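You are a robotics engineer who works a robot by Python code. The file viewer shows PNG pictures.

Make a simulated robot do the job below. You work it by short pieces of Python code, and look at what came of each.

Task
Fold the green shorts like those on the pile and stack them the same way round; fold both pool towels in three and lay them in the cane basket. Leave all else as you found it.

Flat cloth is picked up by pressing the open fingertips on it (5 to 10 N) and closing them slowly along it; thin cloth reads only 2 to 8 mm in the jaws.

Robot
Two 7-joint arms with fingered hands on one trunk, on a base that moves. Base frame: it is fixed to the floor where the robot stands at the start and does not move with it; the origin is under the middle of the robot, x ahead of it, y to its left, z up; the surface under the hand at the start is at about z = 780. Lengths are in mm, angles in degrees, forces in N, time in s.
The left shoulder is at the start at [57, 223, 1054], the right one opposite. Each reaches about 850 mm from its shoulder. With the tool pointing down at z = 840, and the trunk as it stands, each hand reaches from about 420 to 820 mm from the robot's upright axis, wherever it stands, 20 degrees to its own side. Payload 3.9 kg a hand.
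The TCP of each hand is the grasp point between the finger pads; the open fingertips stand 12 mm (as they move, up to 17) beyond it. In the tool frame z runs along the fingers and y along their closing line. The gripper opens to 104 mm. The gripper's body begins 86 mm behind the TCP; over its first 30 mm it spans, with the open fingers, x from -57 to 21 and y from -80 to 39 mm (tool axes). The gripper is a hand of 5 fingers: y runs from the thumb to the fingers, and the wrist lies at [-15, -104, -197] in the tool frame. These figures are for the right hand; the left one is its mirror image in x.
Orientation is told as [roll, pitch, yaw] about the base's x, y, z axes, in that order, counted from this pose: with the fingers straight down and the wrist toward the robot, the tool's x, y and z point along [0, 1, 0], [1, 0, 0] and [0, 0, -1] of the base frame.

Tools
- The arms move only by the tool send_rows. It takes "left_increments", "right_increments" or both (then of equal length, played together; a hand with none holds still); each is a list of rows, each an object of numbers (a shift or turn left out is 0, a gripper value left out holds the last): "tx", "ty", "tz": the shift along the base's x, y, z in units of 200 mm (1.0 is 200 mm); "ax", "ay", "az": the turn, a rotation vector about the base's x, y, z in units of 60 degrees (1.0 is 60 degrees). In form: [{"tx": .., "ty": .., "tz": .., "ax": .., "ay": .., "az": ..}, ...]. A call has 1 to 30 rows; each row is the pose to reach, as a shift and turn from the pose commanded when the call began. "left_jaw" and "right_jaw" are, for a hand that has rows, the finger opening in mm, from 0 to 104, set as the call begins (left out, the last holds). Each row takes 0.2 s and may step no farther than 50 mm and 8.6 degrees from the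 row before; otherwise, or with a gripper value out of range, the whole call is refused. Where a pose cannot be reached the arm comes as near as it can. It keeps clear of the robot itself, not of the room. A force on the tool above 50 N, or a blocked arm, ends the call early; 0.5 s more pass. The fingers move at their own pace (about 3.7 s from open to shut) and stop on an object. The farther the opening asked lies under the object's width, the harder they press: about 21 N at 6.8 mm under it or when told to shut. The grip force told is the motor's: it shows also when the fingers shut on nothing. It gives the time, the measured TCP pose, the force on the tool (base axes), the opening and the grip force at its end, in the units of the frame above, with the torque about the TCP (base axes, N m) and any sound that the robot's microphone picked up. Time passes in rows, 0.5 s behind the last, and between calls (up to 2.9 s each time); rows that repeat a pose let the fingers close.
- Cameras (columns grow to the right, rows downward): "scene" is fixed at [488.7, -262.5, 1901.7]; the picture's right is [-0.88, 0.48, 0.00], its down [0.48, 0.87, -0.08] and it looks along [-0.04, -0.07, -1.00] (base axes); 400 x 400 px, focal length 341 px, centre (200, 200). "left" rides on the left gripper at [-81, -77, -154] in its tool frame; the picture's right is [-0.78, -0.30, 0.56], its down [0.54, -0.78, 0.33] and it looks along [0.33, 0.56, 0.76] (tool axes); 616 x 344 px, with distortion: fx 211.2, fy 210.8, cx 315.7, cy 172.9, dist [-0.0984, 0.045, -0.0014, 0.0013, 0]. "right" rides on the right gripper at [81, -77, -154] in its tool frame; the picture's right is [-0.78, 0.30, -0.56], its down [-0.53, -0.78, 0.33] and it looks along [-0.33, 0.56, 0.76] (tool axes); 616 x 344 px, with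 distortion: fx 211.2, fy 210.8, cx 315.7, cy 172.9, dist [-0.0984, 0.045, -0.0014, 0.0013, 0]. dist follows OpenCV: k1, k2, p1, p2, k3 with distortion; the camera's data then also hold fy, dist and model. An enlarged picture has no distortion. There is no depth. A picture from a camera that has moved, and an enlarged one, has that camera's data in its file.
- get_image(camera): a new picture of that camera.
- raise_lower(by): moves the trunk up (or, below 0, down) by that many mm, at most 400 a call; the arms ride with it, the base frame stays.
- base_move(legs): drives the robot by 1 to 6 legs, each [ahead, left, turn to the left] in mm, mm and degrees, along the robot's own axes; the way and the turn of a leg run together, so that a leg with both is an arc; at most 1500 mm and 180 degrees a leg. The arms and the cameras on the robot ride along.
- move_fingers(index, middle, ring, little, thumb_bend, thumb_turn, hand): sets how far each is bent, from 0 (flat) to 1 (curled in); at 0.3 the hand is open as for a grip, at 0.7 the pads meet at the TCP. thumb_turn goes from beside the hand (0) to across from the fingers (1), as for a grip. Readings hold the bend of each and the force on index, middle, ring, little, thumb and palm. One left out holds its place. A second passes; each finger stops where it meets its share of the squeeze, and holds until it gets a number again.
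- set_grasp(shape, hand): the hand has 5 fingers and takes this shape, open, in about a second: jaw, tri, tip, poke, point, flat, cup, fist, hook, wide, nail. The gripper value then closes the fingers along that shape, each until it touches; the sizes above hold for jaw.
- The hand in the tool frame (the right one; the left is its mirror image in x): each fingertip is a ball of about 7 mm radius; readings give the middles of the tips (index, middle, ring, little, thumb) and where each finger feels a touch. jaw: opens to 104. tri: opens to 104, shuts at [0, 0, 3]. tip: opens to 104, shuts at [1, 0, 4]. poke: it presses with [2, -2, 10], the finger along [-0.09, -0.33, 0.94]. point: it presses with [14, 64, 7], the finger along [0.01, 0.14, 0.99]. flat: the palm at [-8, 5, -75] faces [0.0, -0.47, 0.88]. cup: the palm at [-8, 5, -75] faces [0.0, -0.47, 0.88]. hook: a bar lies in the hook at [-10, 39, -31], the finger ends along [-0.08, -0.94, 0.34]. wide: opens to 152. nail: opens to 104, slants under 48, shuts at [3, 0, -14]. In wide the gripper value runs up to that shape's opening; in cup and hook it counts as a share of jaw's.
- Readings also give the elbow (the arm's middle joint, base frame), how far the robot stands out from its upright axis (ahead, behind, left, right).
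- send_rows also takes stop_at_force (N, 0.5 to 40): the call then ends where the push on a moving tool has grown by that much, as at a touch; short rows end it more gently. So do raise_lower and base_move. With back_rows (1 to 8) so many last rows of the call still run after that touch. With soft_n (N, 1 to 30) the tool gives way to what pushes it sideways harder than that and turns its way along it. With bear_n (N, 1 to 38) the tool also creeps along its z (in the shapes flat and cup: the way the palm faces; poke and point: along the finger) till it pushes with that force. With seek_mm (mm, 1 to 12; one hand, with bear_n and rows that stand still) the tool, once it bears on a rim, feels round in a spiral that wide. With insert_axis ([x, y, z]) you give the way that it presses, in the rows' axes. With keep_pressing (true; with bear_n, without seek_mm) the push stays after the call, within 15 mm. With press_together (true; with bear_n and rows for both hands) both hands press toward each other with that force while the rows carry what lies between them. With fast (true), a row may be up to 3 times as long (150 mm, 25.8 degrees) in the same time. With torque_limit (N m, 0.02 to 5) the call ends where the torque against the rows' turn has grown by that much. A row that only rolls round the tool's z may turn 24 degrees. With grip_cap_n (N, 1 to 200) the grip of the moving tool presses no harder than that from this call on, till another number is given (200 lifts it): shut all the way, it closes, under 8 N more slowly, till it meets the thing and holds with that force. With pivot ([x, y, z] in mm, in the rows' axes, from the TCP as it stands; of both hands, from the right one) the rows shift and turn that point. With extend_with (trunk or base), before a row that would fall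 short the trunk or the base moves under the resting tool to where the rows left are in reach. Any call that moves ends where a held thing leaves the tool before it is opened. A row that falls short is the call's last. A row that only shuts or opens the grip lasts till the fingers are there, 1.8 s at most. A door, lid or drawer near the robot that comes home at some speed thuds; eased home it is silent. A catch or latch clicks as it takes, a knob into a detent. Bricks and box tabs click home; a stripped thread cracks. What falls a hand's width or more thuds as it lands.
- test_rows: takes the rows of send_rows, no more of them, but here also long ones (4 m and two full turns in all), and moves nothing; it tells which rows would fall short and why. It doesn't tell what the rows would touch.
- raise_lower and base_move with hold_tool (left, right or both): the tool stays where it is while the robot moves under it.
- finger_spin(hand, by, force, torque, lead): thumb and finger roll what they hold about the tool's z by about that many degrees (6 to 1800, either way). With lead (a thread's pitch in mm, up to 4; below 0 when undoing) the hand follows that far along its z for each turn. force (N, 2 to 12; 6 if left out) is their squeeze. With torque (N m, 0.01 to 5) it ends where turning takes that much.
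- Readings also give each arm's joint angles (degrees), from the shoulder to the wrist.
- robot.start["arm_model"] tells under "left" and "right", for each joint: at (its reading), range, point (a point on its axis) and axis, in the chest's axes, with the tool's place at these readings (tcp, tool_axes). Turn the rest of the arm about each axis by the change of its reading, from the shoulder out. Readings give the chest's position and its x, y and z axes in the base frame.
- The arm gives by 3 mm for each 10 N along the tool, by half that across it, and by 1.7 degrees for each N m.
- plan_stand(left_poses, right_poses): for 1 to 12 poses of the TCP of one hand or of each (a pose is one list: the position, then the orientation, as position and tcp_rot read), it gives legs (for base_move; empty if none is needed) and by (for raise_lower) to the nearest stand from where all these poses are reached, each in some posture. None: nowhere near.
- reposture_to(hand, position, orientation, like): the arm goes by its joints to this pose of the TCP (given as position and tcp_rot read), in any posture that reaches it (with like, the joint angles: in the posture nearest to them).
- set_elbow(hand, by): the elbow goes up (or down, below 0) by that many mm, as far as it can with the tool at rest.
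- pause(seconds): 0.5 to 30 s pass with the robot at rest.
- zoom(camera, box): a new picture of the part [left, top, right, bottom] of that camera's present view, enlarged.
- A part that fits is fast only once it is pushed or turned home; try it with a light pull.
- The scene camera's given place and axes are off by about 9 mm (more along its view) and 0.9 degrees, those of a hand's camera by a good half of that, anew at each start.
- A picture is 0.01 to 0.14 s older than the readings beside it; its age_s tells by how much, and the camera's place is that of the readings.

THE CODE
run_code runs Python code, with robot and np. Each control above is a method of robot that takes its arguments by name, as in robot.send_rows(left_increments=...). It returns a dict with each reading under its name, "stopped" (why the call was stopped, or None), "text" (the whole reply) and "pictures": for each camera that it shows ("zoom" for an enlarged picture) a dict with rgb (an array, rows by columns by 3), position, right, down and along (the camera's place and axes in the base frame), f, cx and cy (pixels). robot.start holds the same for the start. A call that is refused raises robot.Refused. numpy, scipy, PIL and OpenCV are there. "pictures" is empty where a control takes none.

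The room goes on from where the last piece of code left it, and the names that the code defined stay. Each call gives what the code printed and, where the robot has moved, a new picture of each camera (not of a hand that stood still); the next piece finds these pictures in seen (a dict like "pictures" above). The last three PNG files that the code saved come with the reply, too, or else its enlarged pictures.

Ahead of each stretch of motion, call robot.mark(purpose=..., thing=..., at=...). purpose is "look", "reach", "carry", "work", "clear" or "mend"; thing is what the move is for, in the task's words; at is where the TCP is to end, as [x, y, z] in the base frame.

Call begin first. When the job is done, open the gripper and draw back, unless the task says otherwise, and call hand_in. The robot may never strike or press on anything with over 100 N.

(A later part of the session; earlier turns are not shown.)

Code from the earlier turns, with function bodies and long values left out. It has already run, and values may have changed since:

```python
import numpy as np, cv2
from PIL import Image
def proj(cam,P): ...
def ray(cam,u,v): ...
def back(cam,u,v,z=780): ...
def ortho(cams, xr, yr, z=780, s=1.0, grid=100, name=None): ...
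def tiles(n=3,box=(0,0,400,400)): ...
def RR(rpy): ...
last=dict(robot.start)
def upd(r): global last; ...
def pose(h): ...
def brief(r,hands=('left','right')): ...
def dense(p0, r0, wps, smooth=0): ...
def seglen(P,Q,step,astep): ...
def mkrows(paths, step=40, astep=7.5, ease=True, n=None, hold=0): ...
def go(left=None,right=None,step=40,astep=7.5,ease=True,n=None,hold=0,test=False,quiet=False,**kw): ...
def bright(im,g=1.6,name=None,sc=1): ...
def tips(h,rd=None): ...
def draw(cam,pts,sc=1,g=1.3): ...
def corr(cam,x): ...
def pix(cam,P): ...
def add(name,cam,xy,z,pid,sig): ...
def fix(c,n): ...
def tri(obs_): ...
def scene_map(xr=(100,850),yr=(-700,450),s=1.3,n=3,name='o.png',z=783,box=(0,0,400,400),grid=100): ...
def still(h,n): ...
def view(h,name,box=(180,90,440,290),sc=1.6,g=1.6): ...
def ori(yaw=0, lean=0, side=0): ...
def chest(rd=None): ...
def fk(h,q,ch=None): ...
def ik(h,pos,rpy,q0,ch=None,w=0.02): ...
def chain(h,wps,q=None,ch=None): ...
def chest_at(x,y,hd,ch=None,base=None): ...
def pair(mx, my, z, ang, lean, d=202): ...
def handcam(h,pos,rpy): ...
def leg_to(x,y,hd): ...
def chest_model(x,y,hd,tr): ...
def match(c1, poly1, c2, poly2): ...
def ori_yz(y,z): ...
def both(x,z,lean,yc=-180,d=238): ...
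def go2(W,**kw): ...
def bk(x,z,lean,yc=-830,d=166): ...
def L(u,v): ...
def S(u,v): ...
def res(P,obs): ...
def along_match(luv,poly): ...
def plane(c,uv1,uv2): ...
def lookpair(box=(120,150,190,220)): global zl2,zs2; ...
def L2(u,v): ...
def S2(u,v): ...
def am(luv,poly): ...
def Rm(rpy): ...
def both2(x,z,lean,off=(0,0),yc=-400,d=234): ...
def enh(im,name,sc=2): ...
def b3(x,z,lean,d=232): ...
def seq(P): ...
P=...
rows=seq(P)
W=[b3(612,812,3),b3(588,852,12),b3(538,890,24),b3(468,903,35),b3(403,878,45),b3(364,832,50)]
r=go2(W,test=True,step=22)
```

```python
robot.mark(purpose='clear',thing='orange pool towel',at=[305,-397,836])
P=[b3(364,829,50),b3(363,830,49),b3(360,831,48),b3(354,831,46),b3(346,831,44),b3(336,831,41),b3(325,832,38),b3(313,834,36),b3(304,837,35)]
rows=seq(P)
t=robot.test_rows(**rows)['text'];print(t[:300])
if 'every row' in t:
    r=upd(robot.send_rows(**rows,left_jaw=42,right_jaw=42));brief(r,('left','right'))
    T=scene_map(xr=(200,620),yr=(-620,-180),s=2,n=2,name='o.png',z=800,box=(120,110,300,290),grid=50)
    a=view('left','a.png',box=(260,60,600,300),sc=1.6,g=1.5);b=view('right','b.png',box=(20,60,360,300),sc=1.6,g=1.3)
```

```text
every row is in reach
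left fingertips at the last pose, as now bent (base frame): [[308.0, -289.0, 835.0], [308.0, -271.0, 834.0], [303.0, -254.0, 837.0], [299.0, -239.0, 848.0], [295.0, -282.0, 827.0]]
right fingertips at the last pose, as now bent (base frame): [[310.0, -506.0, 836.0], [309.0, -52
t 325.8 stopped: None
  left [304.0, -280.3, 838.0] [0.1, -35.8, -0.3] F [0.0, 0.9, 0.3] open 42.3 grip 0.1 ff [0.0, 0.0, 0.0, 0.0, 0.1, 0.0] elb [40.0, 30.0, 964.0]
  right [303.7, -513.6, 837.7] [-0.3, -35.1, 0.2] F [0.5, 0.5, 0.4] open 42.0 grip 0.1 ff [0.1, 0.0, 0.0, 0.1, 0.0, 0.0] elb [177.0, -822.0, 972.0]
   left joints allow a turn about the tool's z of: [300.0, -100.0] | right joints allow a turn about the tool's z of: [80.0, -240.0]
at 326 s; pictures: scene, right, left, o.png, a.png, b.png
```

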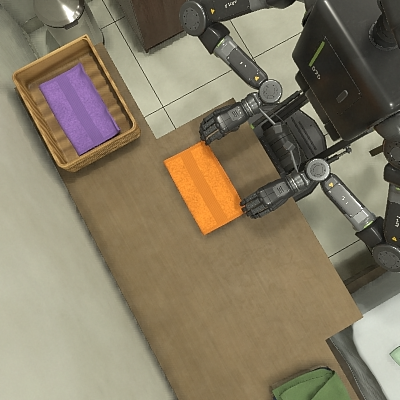

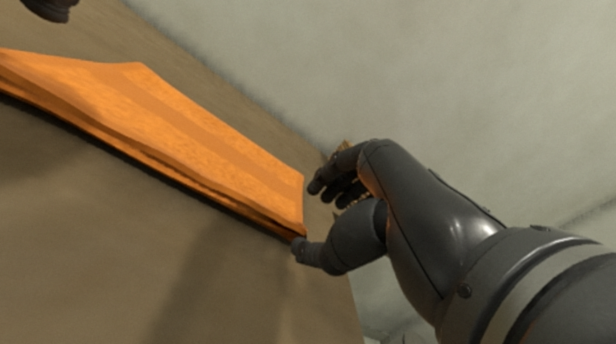

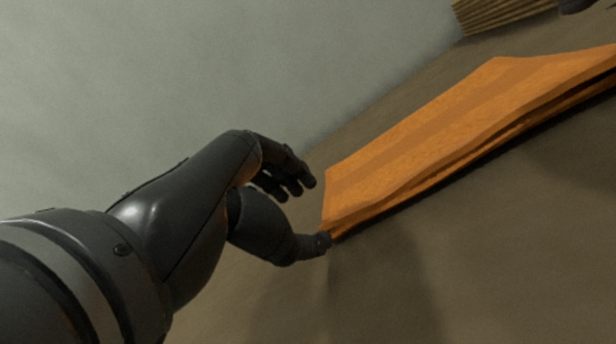

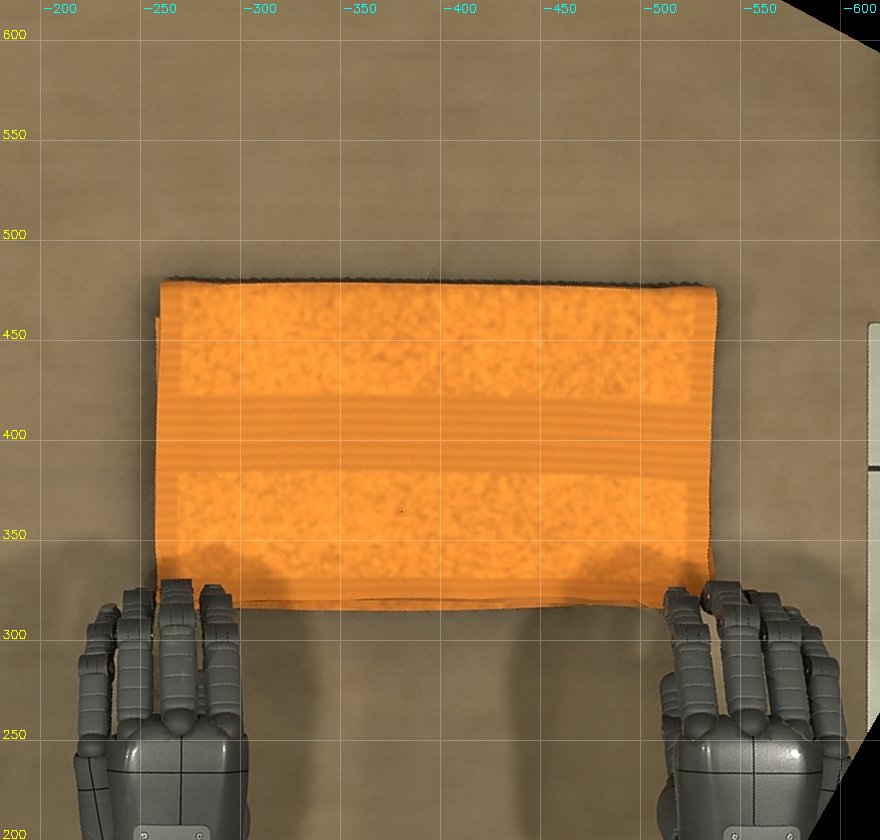

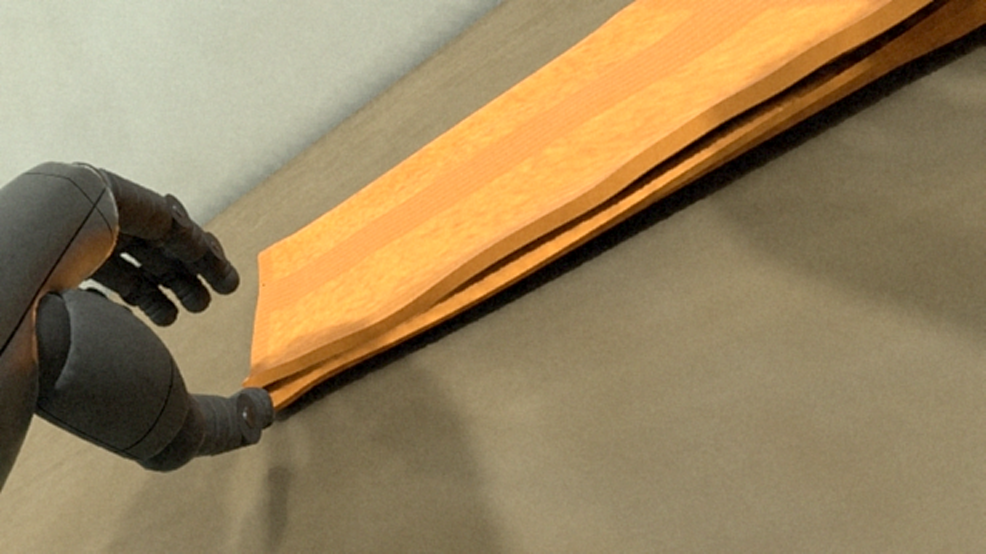

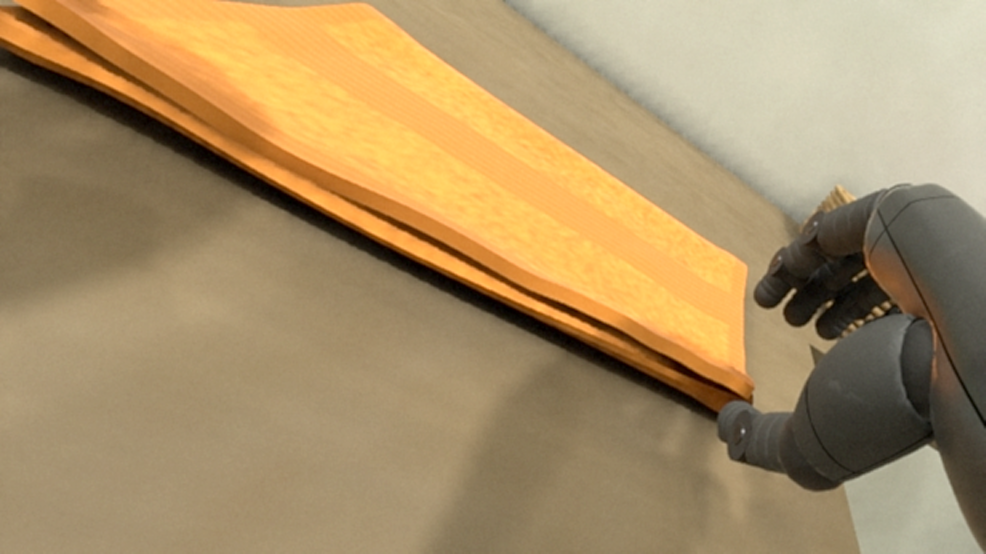

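```python
def bc(x,z,lean,d=170,yc=-397,dx=(0,0)): return ((x+dx[0],yc+d/2,z),ori(-15,lean)),((x+dx[1],yc-d/2,z),ori(15,lean))
W=[bc(330,828,12,d=178,dx=(-1,1)),bc(338,815,7,dx=(-1,1)),bc(338,803,7,dx=(-1,1))]
r=go2(W,test=True,step=14,astep=6)
if 'every row' in r['text']:
    robot.mark(purpose='reach',thing='folded orange pool towel, near edge',at=[338,-397,797])
    go2(W,step=14,astep=6,left_jaw=48,right_jaw=48)
    print(tips('left').round(0),tips('right').round(0))
    a=view('left','a.png',box=(220,130,460,310),sc=1.6,g=1.5);b=view('right','b.png',box=(160,130,400,310),sc=1.6,g=1.3)
```

```text
every row is in reach
left fingertips at the last pose, as now bent (base frame): [[363.0, -326.0, 802.0], [367.0, -310.0, 802.0], [372.0, -294.0, 806.0], [376.0, -279.0, 818.0], [309.0, -306.0, 796.0]]
right fingertips at the last pose, as now bent (base frame): [[365.0, -468.0, 802.0], [370.0, -485.0, 802.0], [374.0, -500.0, 806.0], [379.0, -515.0, 818.0], [312.0, -489.0, 796.0]]
t 328.4 stopped: None
  left [337.0, -313.3, 802.8] [-0.2, -6.7, -14.9] F [-0.1, 0.3, 0.3] open 47.3 grip 0.0 ff [0.0, 0.0, 0.1, 0.0, 0.1, 0.1] elb [117.0, 19.0, 988.0]
  right [339.8, -481.3, 802.3] [0.2, -7.2, 14.8] F [0.3, -0.2, 0.3] open 46.8 grip 0.1 ff [0.0, 0.1, 0.0, 0.0, 0.0, 0.1] elb [214.0, -830.0, 1024.0]
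   left joints allow a turn about the tool's z of: [270.0, -80.0] | right joints allow a turn about the tool's z of: [50.0, -70.0]
[[ 366. -327.  803.]
 [ 370. -312.  802.]
 [ 375. -294.  806.]
 [ 378. -280.  819.]
 [ 307. -305.  797.]] [[ 368. -467.  802.]
 [ 373. -484.  802.]
 [ 377. -499.  806.]
 [ 381. -516.  819.]
 [ 310. -489.  796.]]
at 328 s; pictures: scene, right, left, a.png, b.png
```

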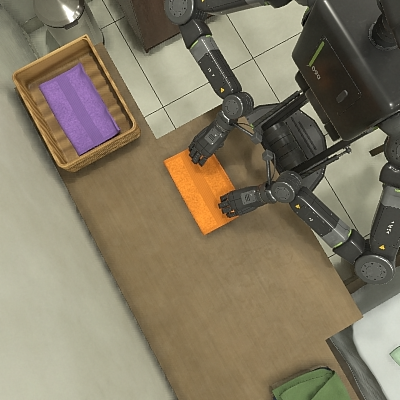

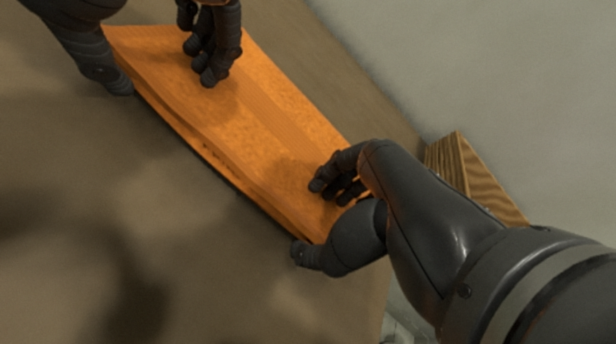

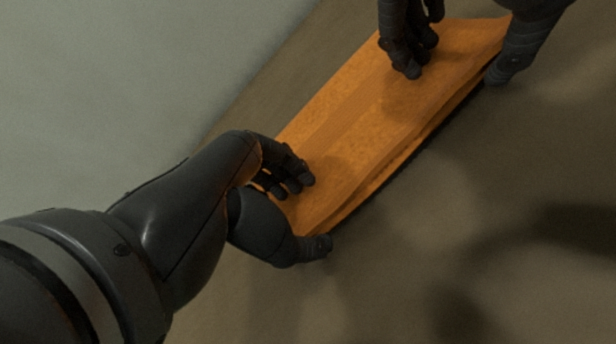

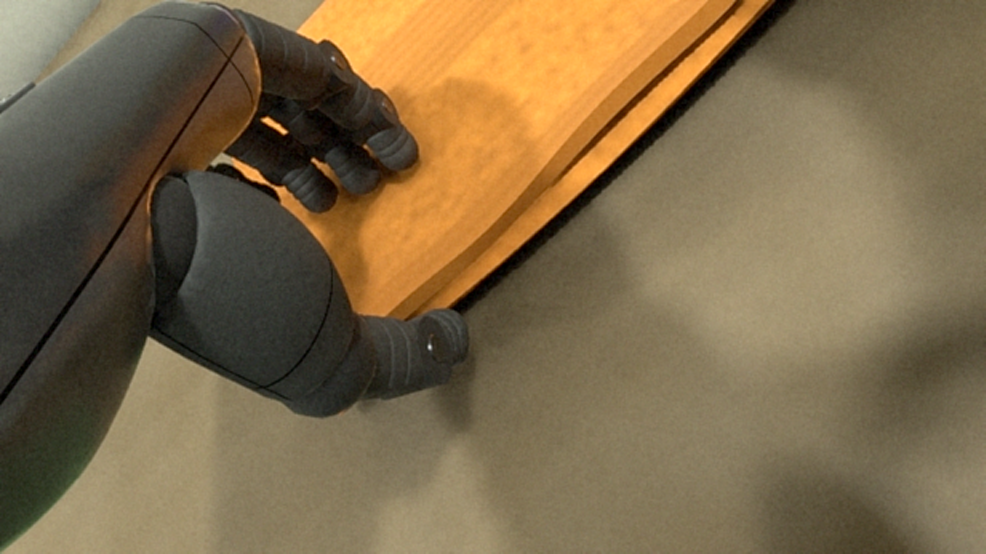

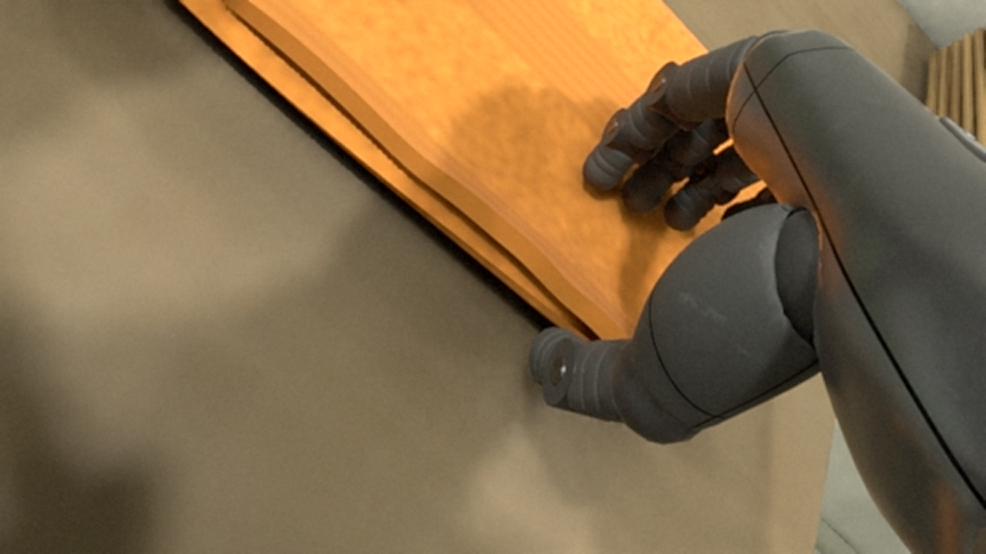

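```python
r=upd(robot.send_rows(**still('left',4),**still('right',4),bear_n=7));brief(r,('left','right'))
rows=[dict(ay=min(1,(i+1)/8)*3/60) for i in range(10)]
r=upd(robot.send_rows(left_increments=rows,right_increments=[dict(x) for x in rows],bear_n=7,left_jaw=0,right_jaw=0));brief(r,('left','right'))
a=view('left','a.png',box=(220,130,460,310),sc=1.6,g=1.5);b=view('right','b.png',box=(160,130,400,310),sc=1.6,g=1.3)
```

```text
t 329.6 stopped: None
  left [337.4, -313.5, 796.4] [-0.2, -6.9, -14.8] F [0.1, 1.2, 3.5] open 47.6 grip 0.1 ff [0.0, 0.0, 0.0, 0.0, 0.0, 0.1] elb [114.0, 19.0, 986.0]
  right [340.5, -480.8, 796.6] [0.2, -7.4, 14.8] F [-0.1, -0.9, 4.1] open 47.9 grip 0.1 ff [0.0, 0.1, 0.1, 0.0, 0.9, 0.0] elb [212.0, -829.0, 1021.0]
   left joints allow a turn about the tool's z of: [270.0, -80.0] | right joints allow a turn about the tool's z of: [50.0, -70.0]
t 332.3 stopped: None
  left [337.3, -315.5, 798.0] [-0.8, -4.3, -15.0] F [-0.5, -2.0, 7.2] open 7.0 grip 20.8 ff [0.1, 0.1, 0.0, 0.0, 0.0, 0.1] elb [121.0, 16.0, 988.0]
  right [342.4, -480.1, 798.3] [1.1, -4.8, 15.0] F [2.2, 1.0, 8.3] open 2.8 grip 21.1 ff [0.0, 0.0, 0.1, 0.1, 0.1, 0.0] elb [216.0, -830.0, 1026.0]
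   left joints allow a turn about the tool's z of: [250.0, -80.0] | right joints allow a turn about the tool's z of: [50.0, -70.0]
at 333 s; pictures: scene, right, left, a.png, b.png
```

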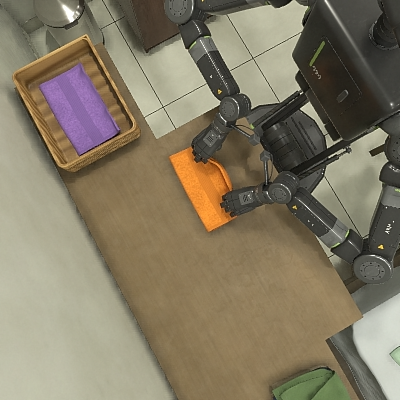

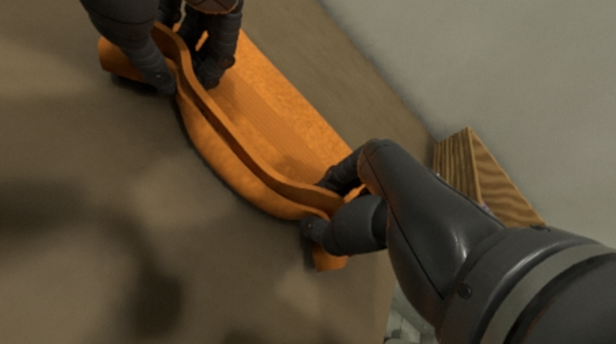

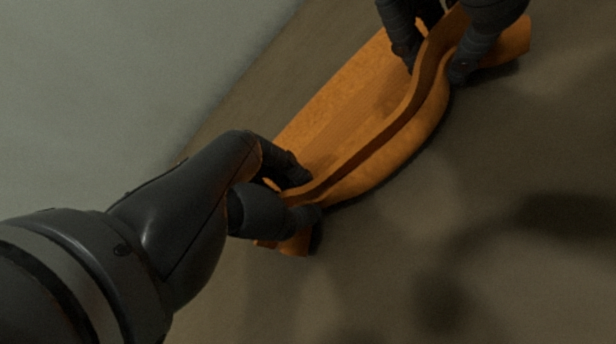

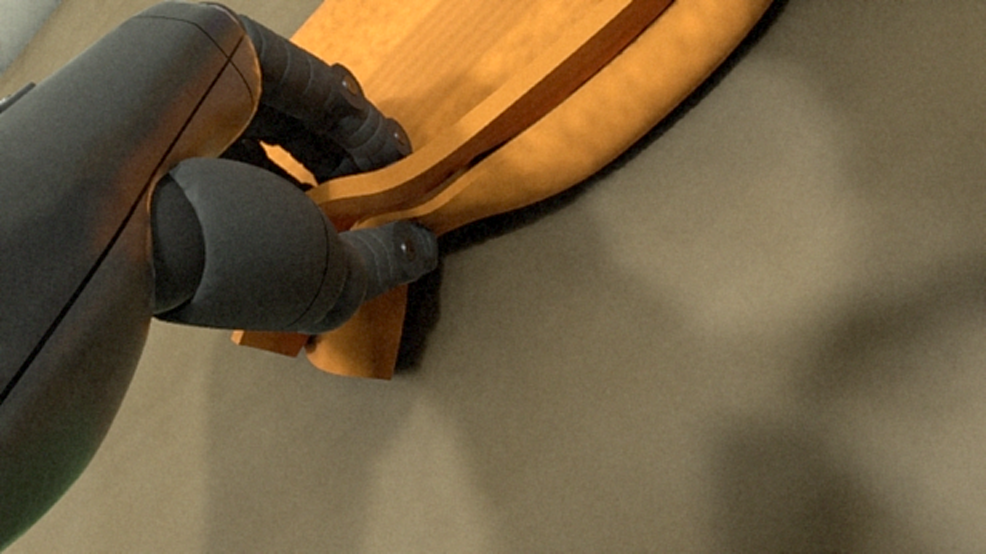

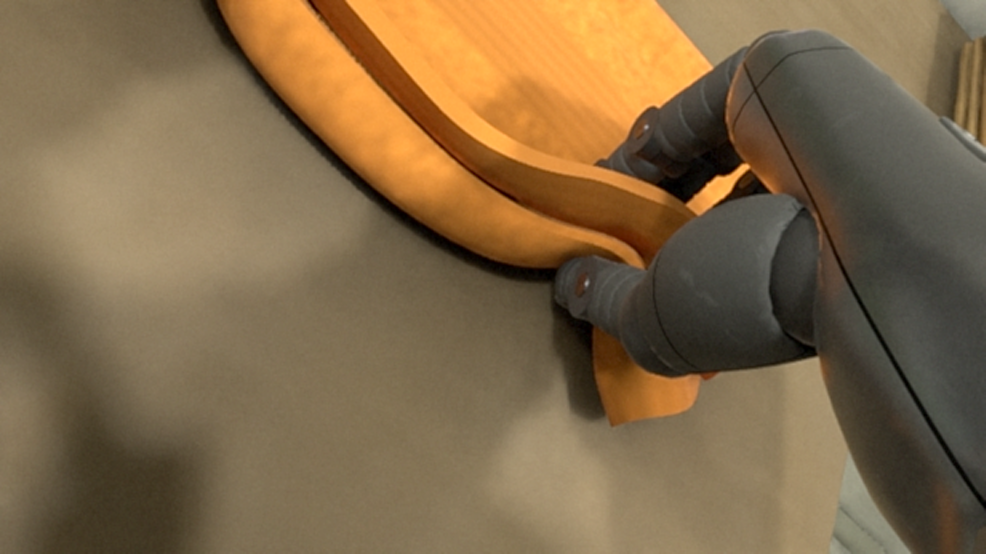

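```python
W=[bc(344,820,5,d=165),bc(372,875,8,d=165),bc(425,960,12,d=165),bc(500,1060,16,d=165)]
r=go2(W,test=True,step=28)
if 'every row' in r['text']:
    robot.mark(purpose='carry',thing='folded orange pool towel',at=[500,-397,1060])
    go2(W,step=28)
    a=robot.get_image(camera='left')['pictures']['left'];b=robot.get_image(camera='right')['pictures']['right']
    Image.fromarray(np.vstack([bright(a['rgb'],1.4,None,1.6),bright(b['rgb'],1.2,None,1.6)])).save('a.png')
    print(last['robot x, y, heading'],last['stands out'],leg_to(48,-790,0))
```

```text
every row is in reach
left fingertips at the last pose, as now bent (base frame): [[516.0, -323.0, 1057.0], [520.0, -305.0, 1057.0], [517.0, -289.0, 1059.0], [520.0, -273.0, 1071.0], [498.0, -312.0, 1052.0]]
right fingertips at the last pose, as now bent (base frame): [[507.0, -473.0, 1054.0], [512.0, -488.0, 1056.0], [509.0, -507.0, 1057.0], [511.0, -521.0, 1069.0], [491.0, -482.0, 1051.0]]
t 336.1 stopped: None
  left [500.7, -313.7, 1054.8] [0.0, -15.2, -14.9] F [-0.4, -2.2, 0.1] open 5.9 grip 20.8 ff [0.1, 0.0, 0.1, 0.0, 0.0, 0.0] elb [232.0, -17.0, 1086.0]
  right [499.1, -479.5, 1054.1] [-0.1, -15.1, 15.1] F [0.4, 2.8, -0.1] open 2.0 grip 21.0 ff [0.1, 0.0, 0.0, 0.0, 0.0, 0.0] elb [269.0, -817.0, 1153.0]
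   left joints allow a turn about the tool's z of: [200.0, -130.0] | right joints allow a turn about the tool's z of: [120.0, -210.0]
[-36.7, -432.5, -0.4] [590.0, 370.0, 490.0, 450.0] [85.94756640028805, -357.2028892138323, 0.4]
at 336 s; pictures: scene, right, left, a.png
```

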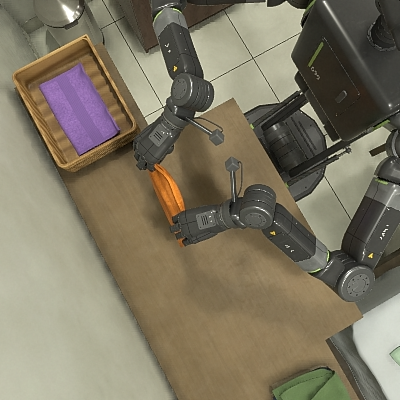

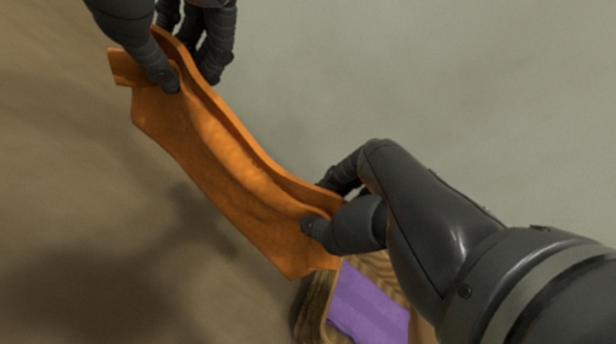

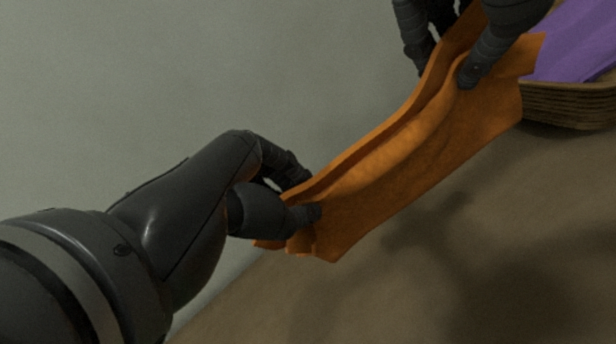

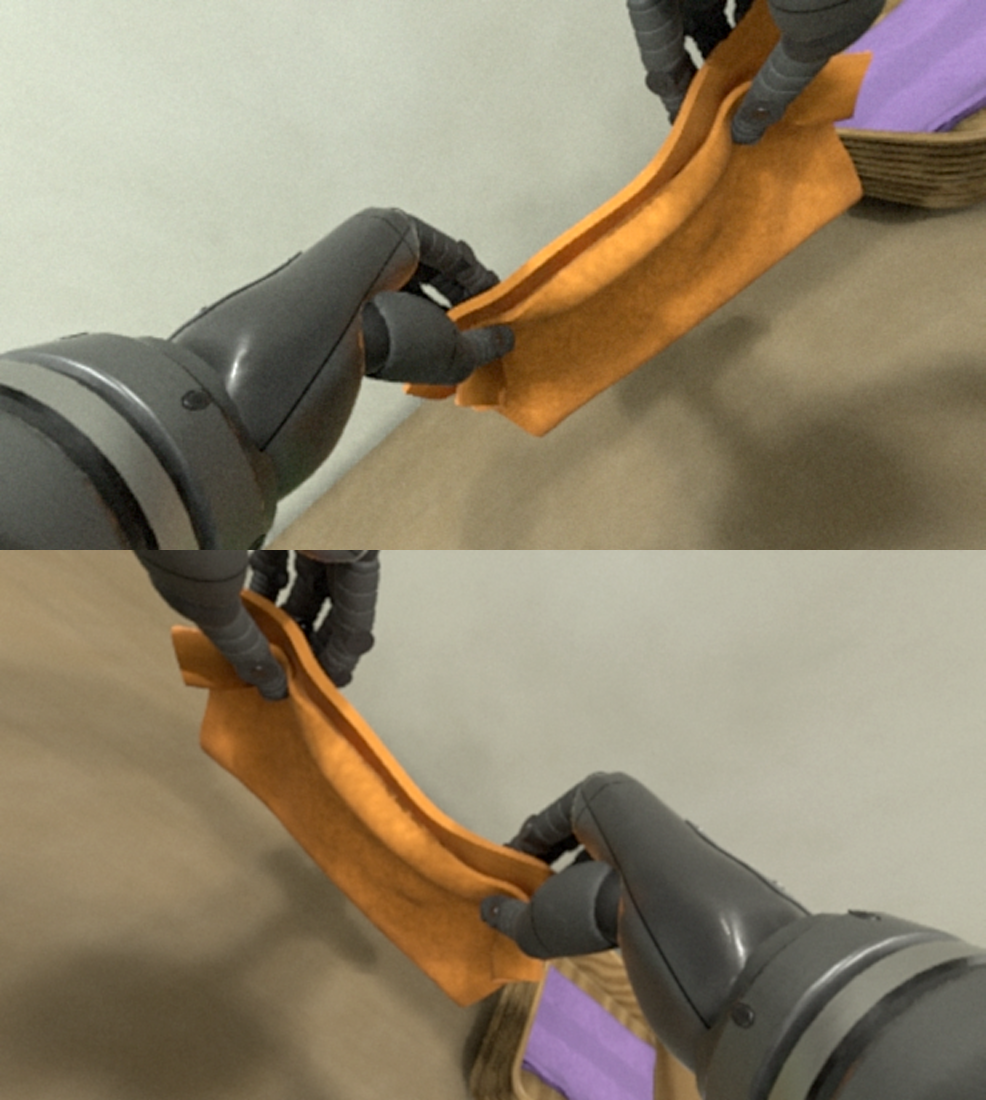

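```python
robot.mark(purpose='carry',thing='folded orange pool towel to the cane basket',at=[585,-755,1055])
r=upd(robot.base_move(legs=[[float(v) for v in leg_to(48,-790,0)]]));brief(r,('left','right'));print(last['robot x, y, heading'])
a=fix(robot.get_image(camera='left')['pictures']['left'],'left');b=fix(robot.get_image(camera='right')['pictures']['right'],'right')
Image.fromarray(np.vstack([bright(a['rgb'],1.4,None,1.6),bright(b['rgb'],1.2,None,1.6)])).save('a.png')
```

```text
t 339.2 stopped: None
  left [585.9, -669.4, 1055.1] [0.0, -15.4, -14.6] F [-0.2, -2.5, -0.1] open 5.9 grip 21.4 ff [0.0, 0.0, 0.1, 0.1, 0.1, 0.0] elb [317.0, -376.0, 1086.0]
  right [584.7, -835.5, 1055.2] [-0.2, -15.2, 15.4] F [0.3, 3.1, 0.2] open 2.0 grip 21.7 ff [0.0, 0.0, 0.1, 0.1, 0.0, 0.0] elb [356.0, -1176.0, 1153.0]
   
[49.4, -791.3, -0.1]
at 339 s; pictures: scene, right, left, a.png
```

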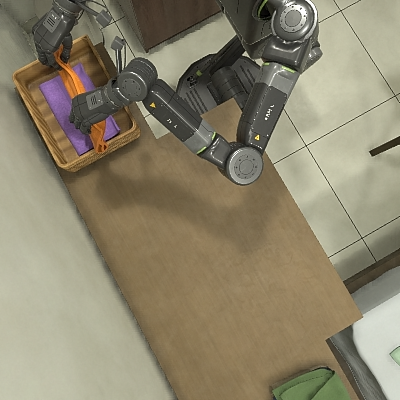

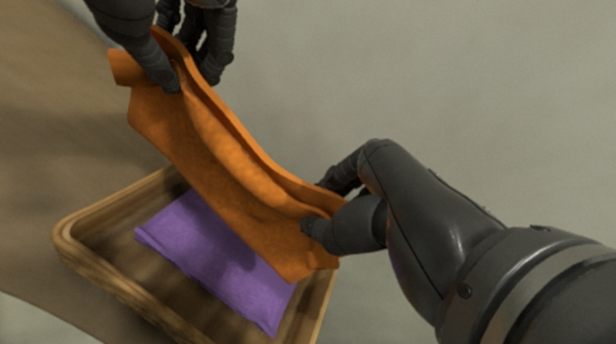

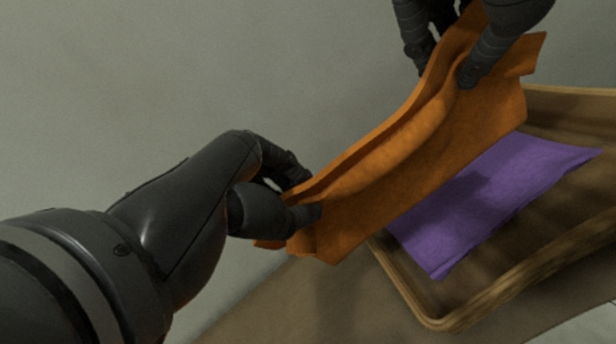

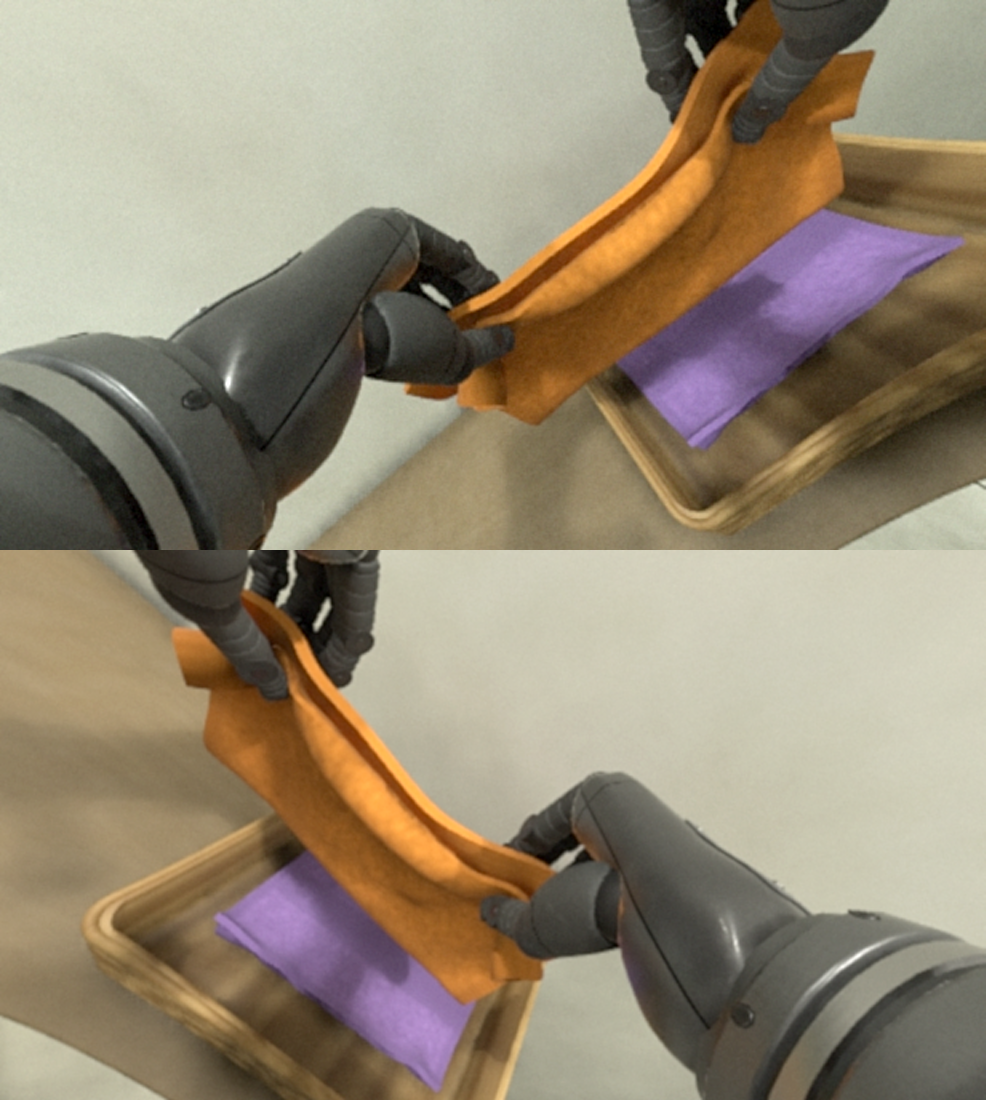

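```python
def LA(u,v): return (a,(u/1.6,v/1.6))
def RB(u,v): return (b,(u/1.6,(v-550)/1.6))
for nm,o in dict(botL=[LA(537,423),RB(205,745)],botR=[LA(845,187),RB(463,1003)],purNL=[LA(700,446),RB(217,922)],purNR=[LA(963,241),RB(438,1091)],rimNL=[LA(712,527),RB(86,925)]).items():
    P=tri(o);print(nm,P.round(0),res(P,o))
s=fix(robot.zoom(camera='scene',box=[0,20,160,180])['pictures']['zoom'],'scene')
ortho([s],(440,820),(-1060,-600),z=803,s=2,grid=50,name='o.png');
```

```text
botL [ 594. -622.  950.] [array([0.2, 0.3]), array([ 0.4, -0.2])]
botR [ 572. -885.  959.] [array([-0.5, -0.3]), array([-0.2,  0.3])]
purNL [ 550. -700.  820.] [array([-1. , -1.1]), array([-1.3,  1. ])]
purNR [ 555. -962.  820.] [array([-2.3, -0.8]), array([-0.7,  1.1])]
rimNL [ 493. -674.  887.] [array([-1.8, -2.4]), array([-4.1,  2. ])]
at 339 s; pictures: o.png
```

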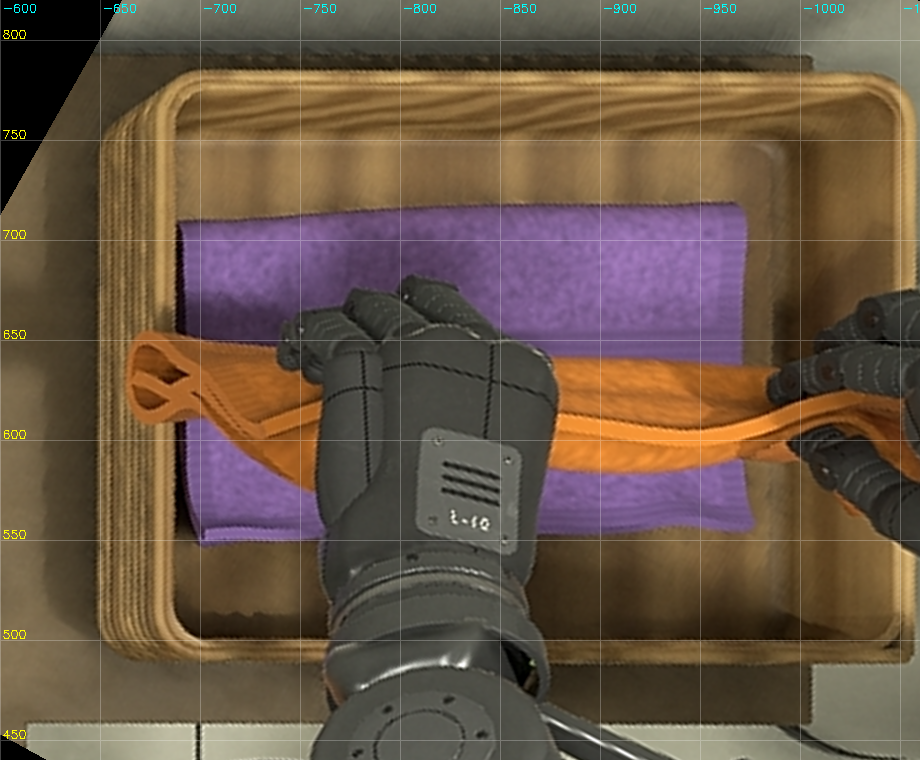

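```python
def bk2(x,z,lean): return bk(x,z,lean,yc=-831,d=162)
W=[bk(640,1048,18,yc=-815,d=163),bk2(688,1005,20),bk2(697,950,20),bk2(663,918,20),bk2(622,887,15),bk2(595,856,8),bk2(585,832,4)]
r=go2(W,test=True,step=20)
if 'every row' in r['text']:
    robot.mark(purpose='carry',thing='folded orange pool towel into the cane basket',at=[585,-831,832])
    go2(W,step=20)
    s=fix(robot.zoom(camera='scene',box=[0,20,160,180])['pictures']['zoom'],'scene')
    ortho([s],(440,820),(-1060,-600),z=815,s=2,grid=50,name='o.png')
    a=robot.get_image(camera='left')['pictures']['left'];b=robot.get_image(camera='right')['pictures']['right']
    Image.fromarray(np.vstack([bright(a['rgb'],1.5,None,1.6),bright(b['rgb'],1.3,None,1.6)])).save('a.png')
```

```text
every row is in reach
left fingertips at the last pose, as now bent (base frame): [[600.0, -762.0, 830.0], [603.0, -745.0, 830.0], [601.0, -728.0, 833.0], [607.0, -713.0, 845.0], [583.0, -751.0, 830.0]]
right fingertips at the last pose, as now bent (base frame): [[594.0, -907.0, 828.0], [598.0, -921.0, 829.0], [596.0, -939.0, 833.0], [600.0, -954.0, 845.0], [577.0, -916.0, 829.0]]
t 344.4 stopped: None
  left [584.9, -751.7, 832.1] [-0.1, -4.1, -15.2] F [0.0, 0.0, 0.1] open 5.9 grip 20.9 ff [0.0, 0.0, 0.1, 0.1, 0.0, 0.1] elb [311.0, -451.0, 992.0]
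  right [584.4, -913.8, 832.4] [-0.1, -4.1, 15.0] F [0.4, 0.6, 0.2] open 2.2 grip 21.6 ff [0.1, 0.0, 0.0, 0.1, 0.0, 0.0] elb [307.0, -1210.0, 1059.0]
   left joints allow a turn about the tool's z of: [130.0, -80.0] | right joints allow a turn about the tool's z of: [150.0, -180.0]
at 344 s; pictures: scene, right, left, o.png, a.png
```

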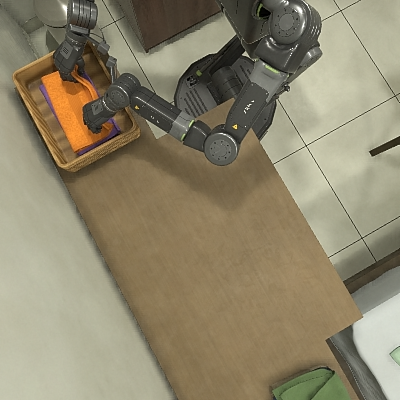

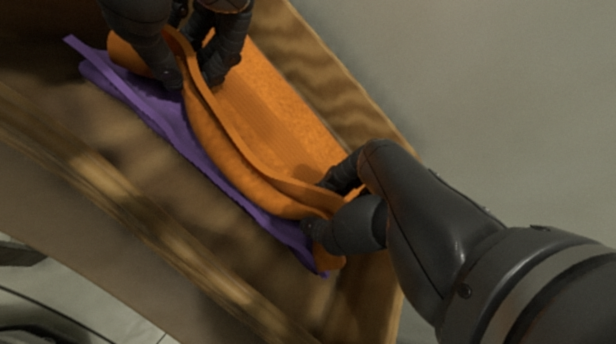

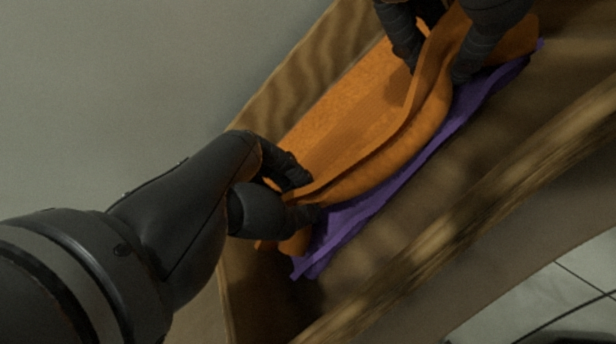

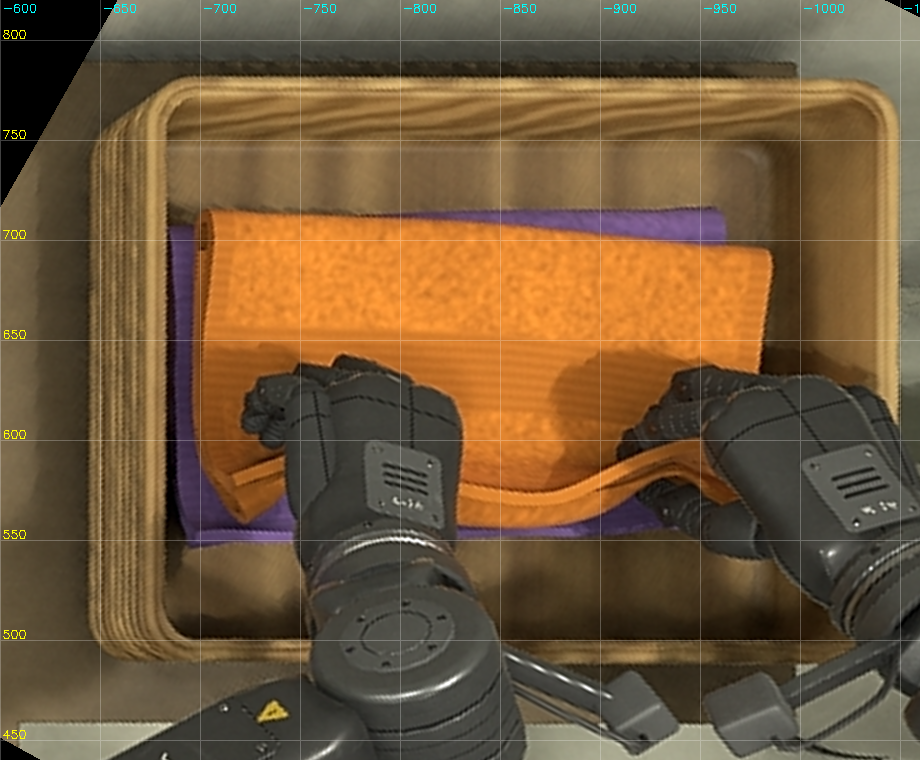

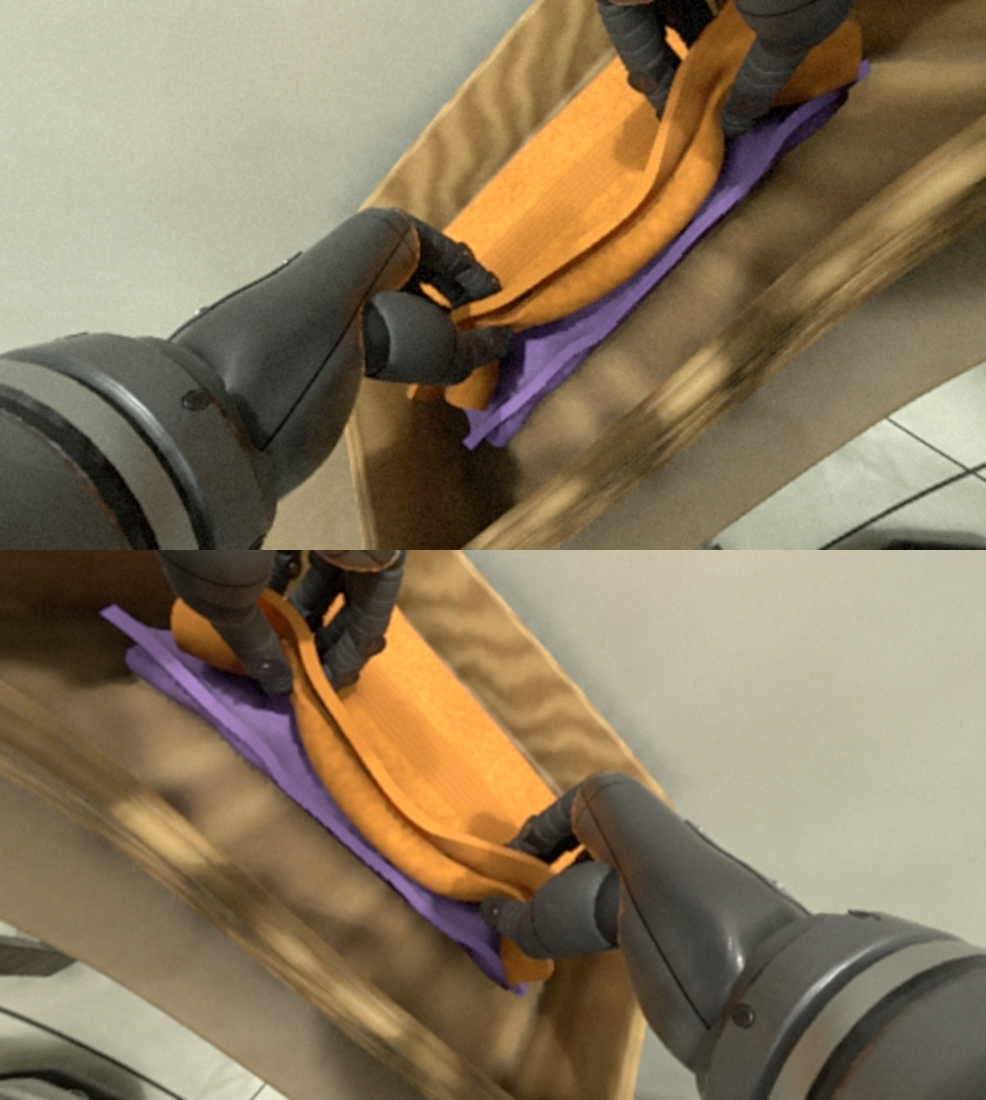

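```python
robot.mark(purpose='clear',thing='folded orange pool towel in the cane basket',at=[520,-831,985])
P=[bk2(585,832,4),bk2(584,832,4),bk2(582,833,4),bk2(580,834,4),bk2(578,835,4),bk2(576,838,4),bk2(574,843,4),bk2(571,853,4),bk2(568,872,4),bk2(564,898,5),bk2(553,928,6),bk2(538,958,7),bk2(525,978,8),bk2(520,985,8)]
rows=seq(P)
t=robot.test_rows(**rows)['text'];print(t[:200])
if 'every row' in t:
    r=upd(robot.send_rows(**rows,left_jaw=44,right_jaw=44));brief(r,('left','right'))
    s=fix(robot.zoom(camera='scene',box=[0,20,160,180])['pictures']['zoom'],'scene')
    ortho([s],(440,820),(-1060,-600),z=825,s=2,grid=50,name='o.png')
    a=robot.get_image(camera='left')['pictures']['left'];b=robot.get_image(camera='right')['pictures']['right']
    Image.fromarray(np.vstack([bright(a['rgb'],1.5,None,1.6),bright(b['rgb'],1.3,None,1.6)])).save('a.png')
```

```text
every row is in reach
left fingertips at the last pose, as now bent (base frame): [[535.0, -760.0, 984.0], [539.0, -744.0, 984.0], [536.0, -727.0, 987.0], [541.0, -711.0, 999.0], [517.0, -749.0, 983.0
t 347.5 stopped: None
  left [520.2, -750.3, 984.8] [0.1, -7.7, -15.1] F [-0.2, 0.6, 0.4] open 44.0 grip 0.1 ff [0.0, 0.1, 0.0, 0.1, 0.1, 0.0] elb [335.0, -433.0, 1042.0]
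  right [520.1, -912.2, 984.9] [0.4, -8.0, 14.8] F [0.1, -0.2, 0.3] open 44.8 grip 0.1 ff [0.0, 0.0, 0.1, 0.1, 0.0, 0.0] elb [300.0, -1245.0, 1122.0]
   left joints allow a turn about the tool's z of: [220.0, -110.0] | right joints allow a turn about the tool's z of: [110.0, -220.0]
at 348 s; pictures: scene, right, left, o.png, a.png
```

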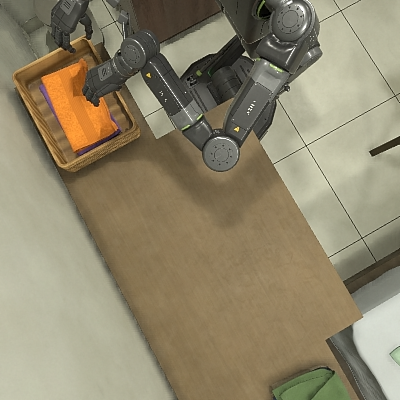

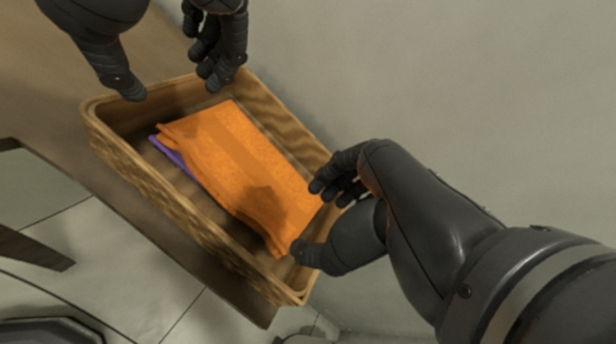

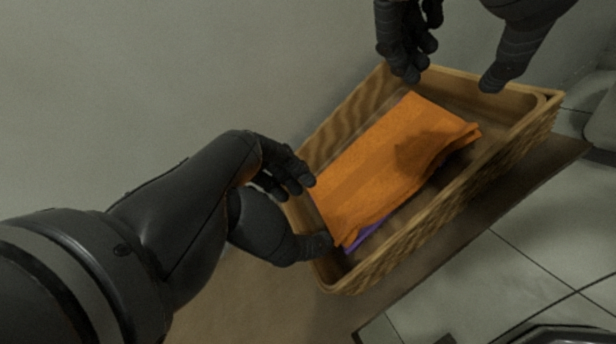

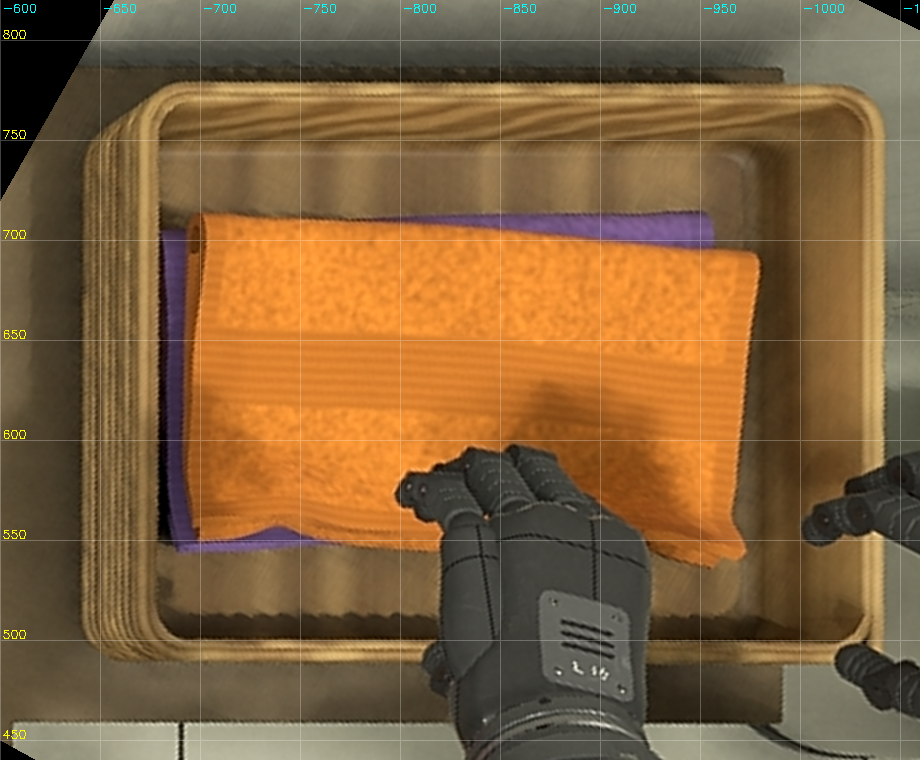

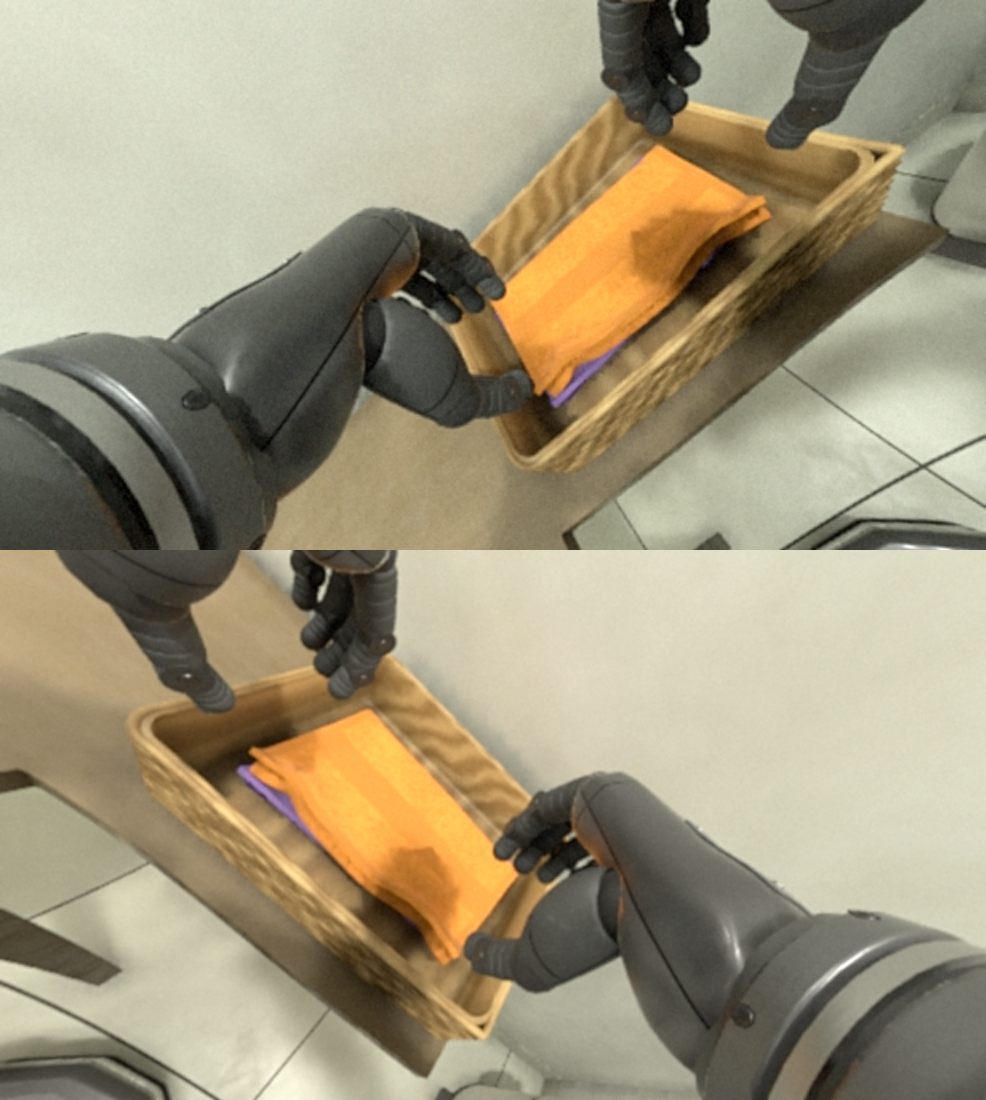

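```python
zL=fix(robot.zoom(camera='left',box=[305,85,505,265])['pictures']['zoom'],'left')
zR=fix(robot.zoom(camera='right',box=[135,90,335,270])['pictures']['zoom'],'right')
bright(zL['rgb'],1.45,'a.png',2.4);bright(zR['rgb'],1.2,'b.png',2.4)
z=robot.zoom(camera='scene',box=[250,300,400,400])['pictures']['zoom'];bright(z['rgb'],1.2,'c.png',2)
```

```text
at 348 s; pictures: a.png, b.png, c.png
```

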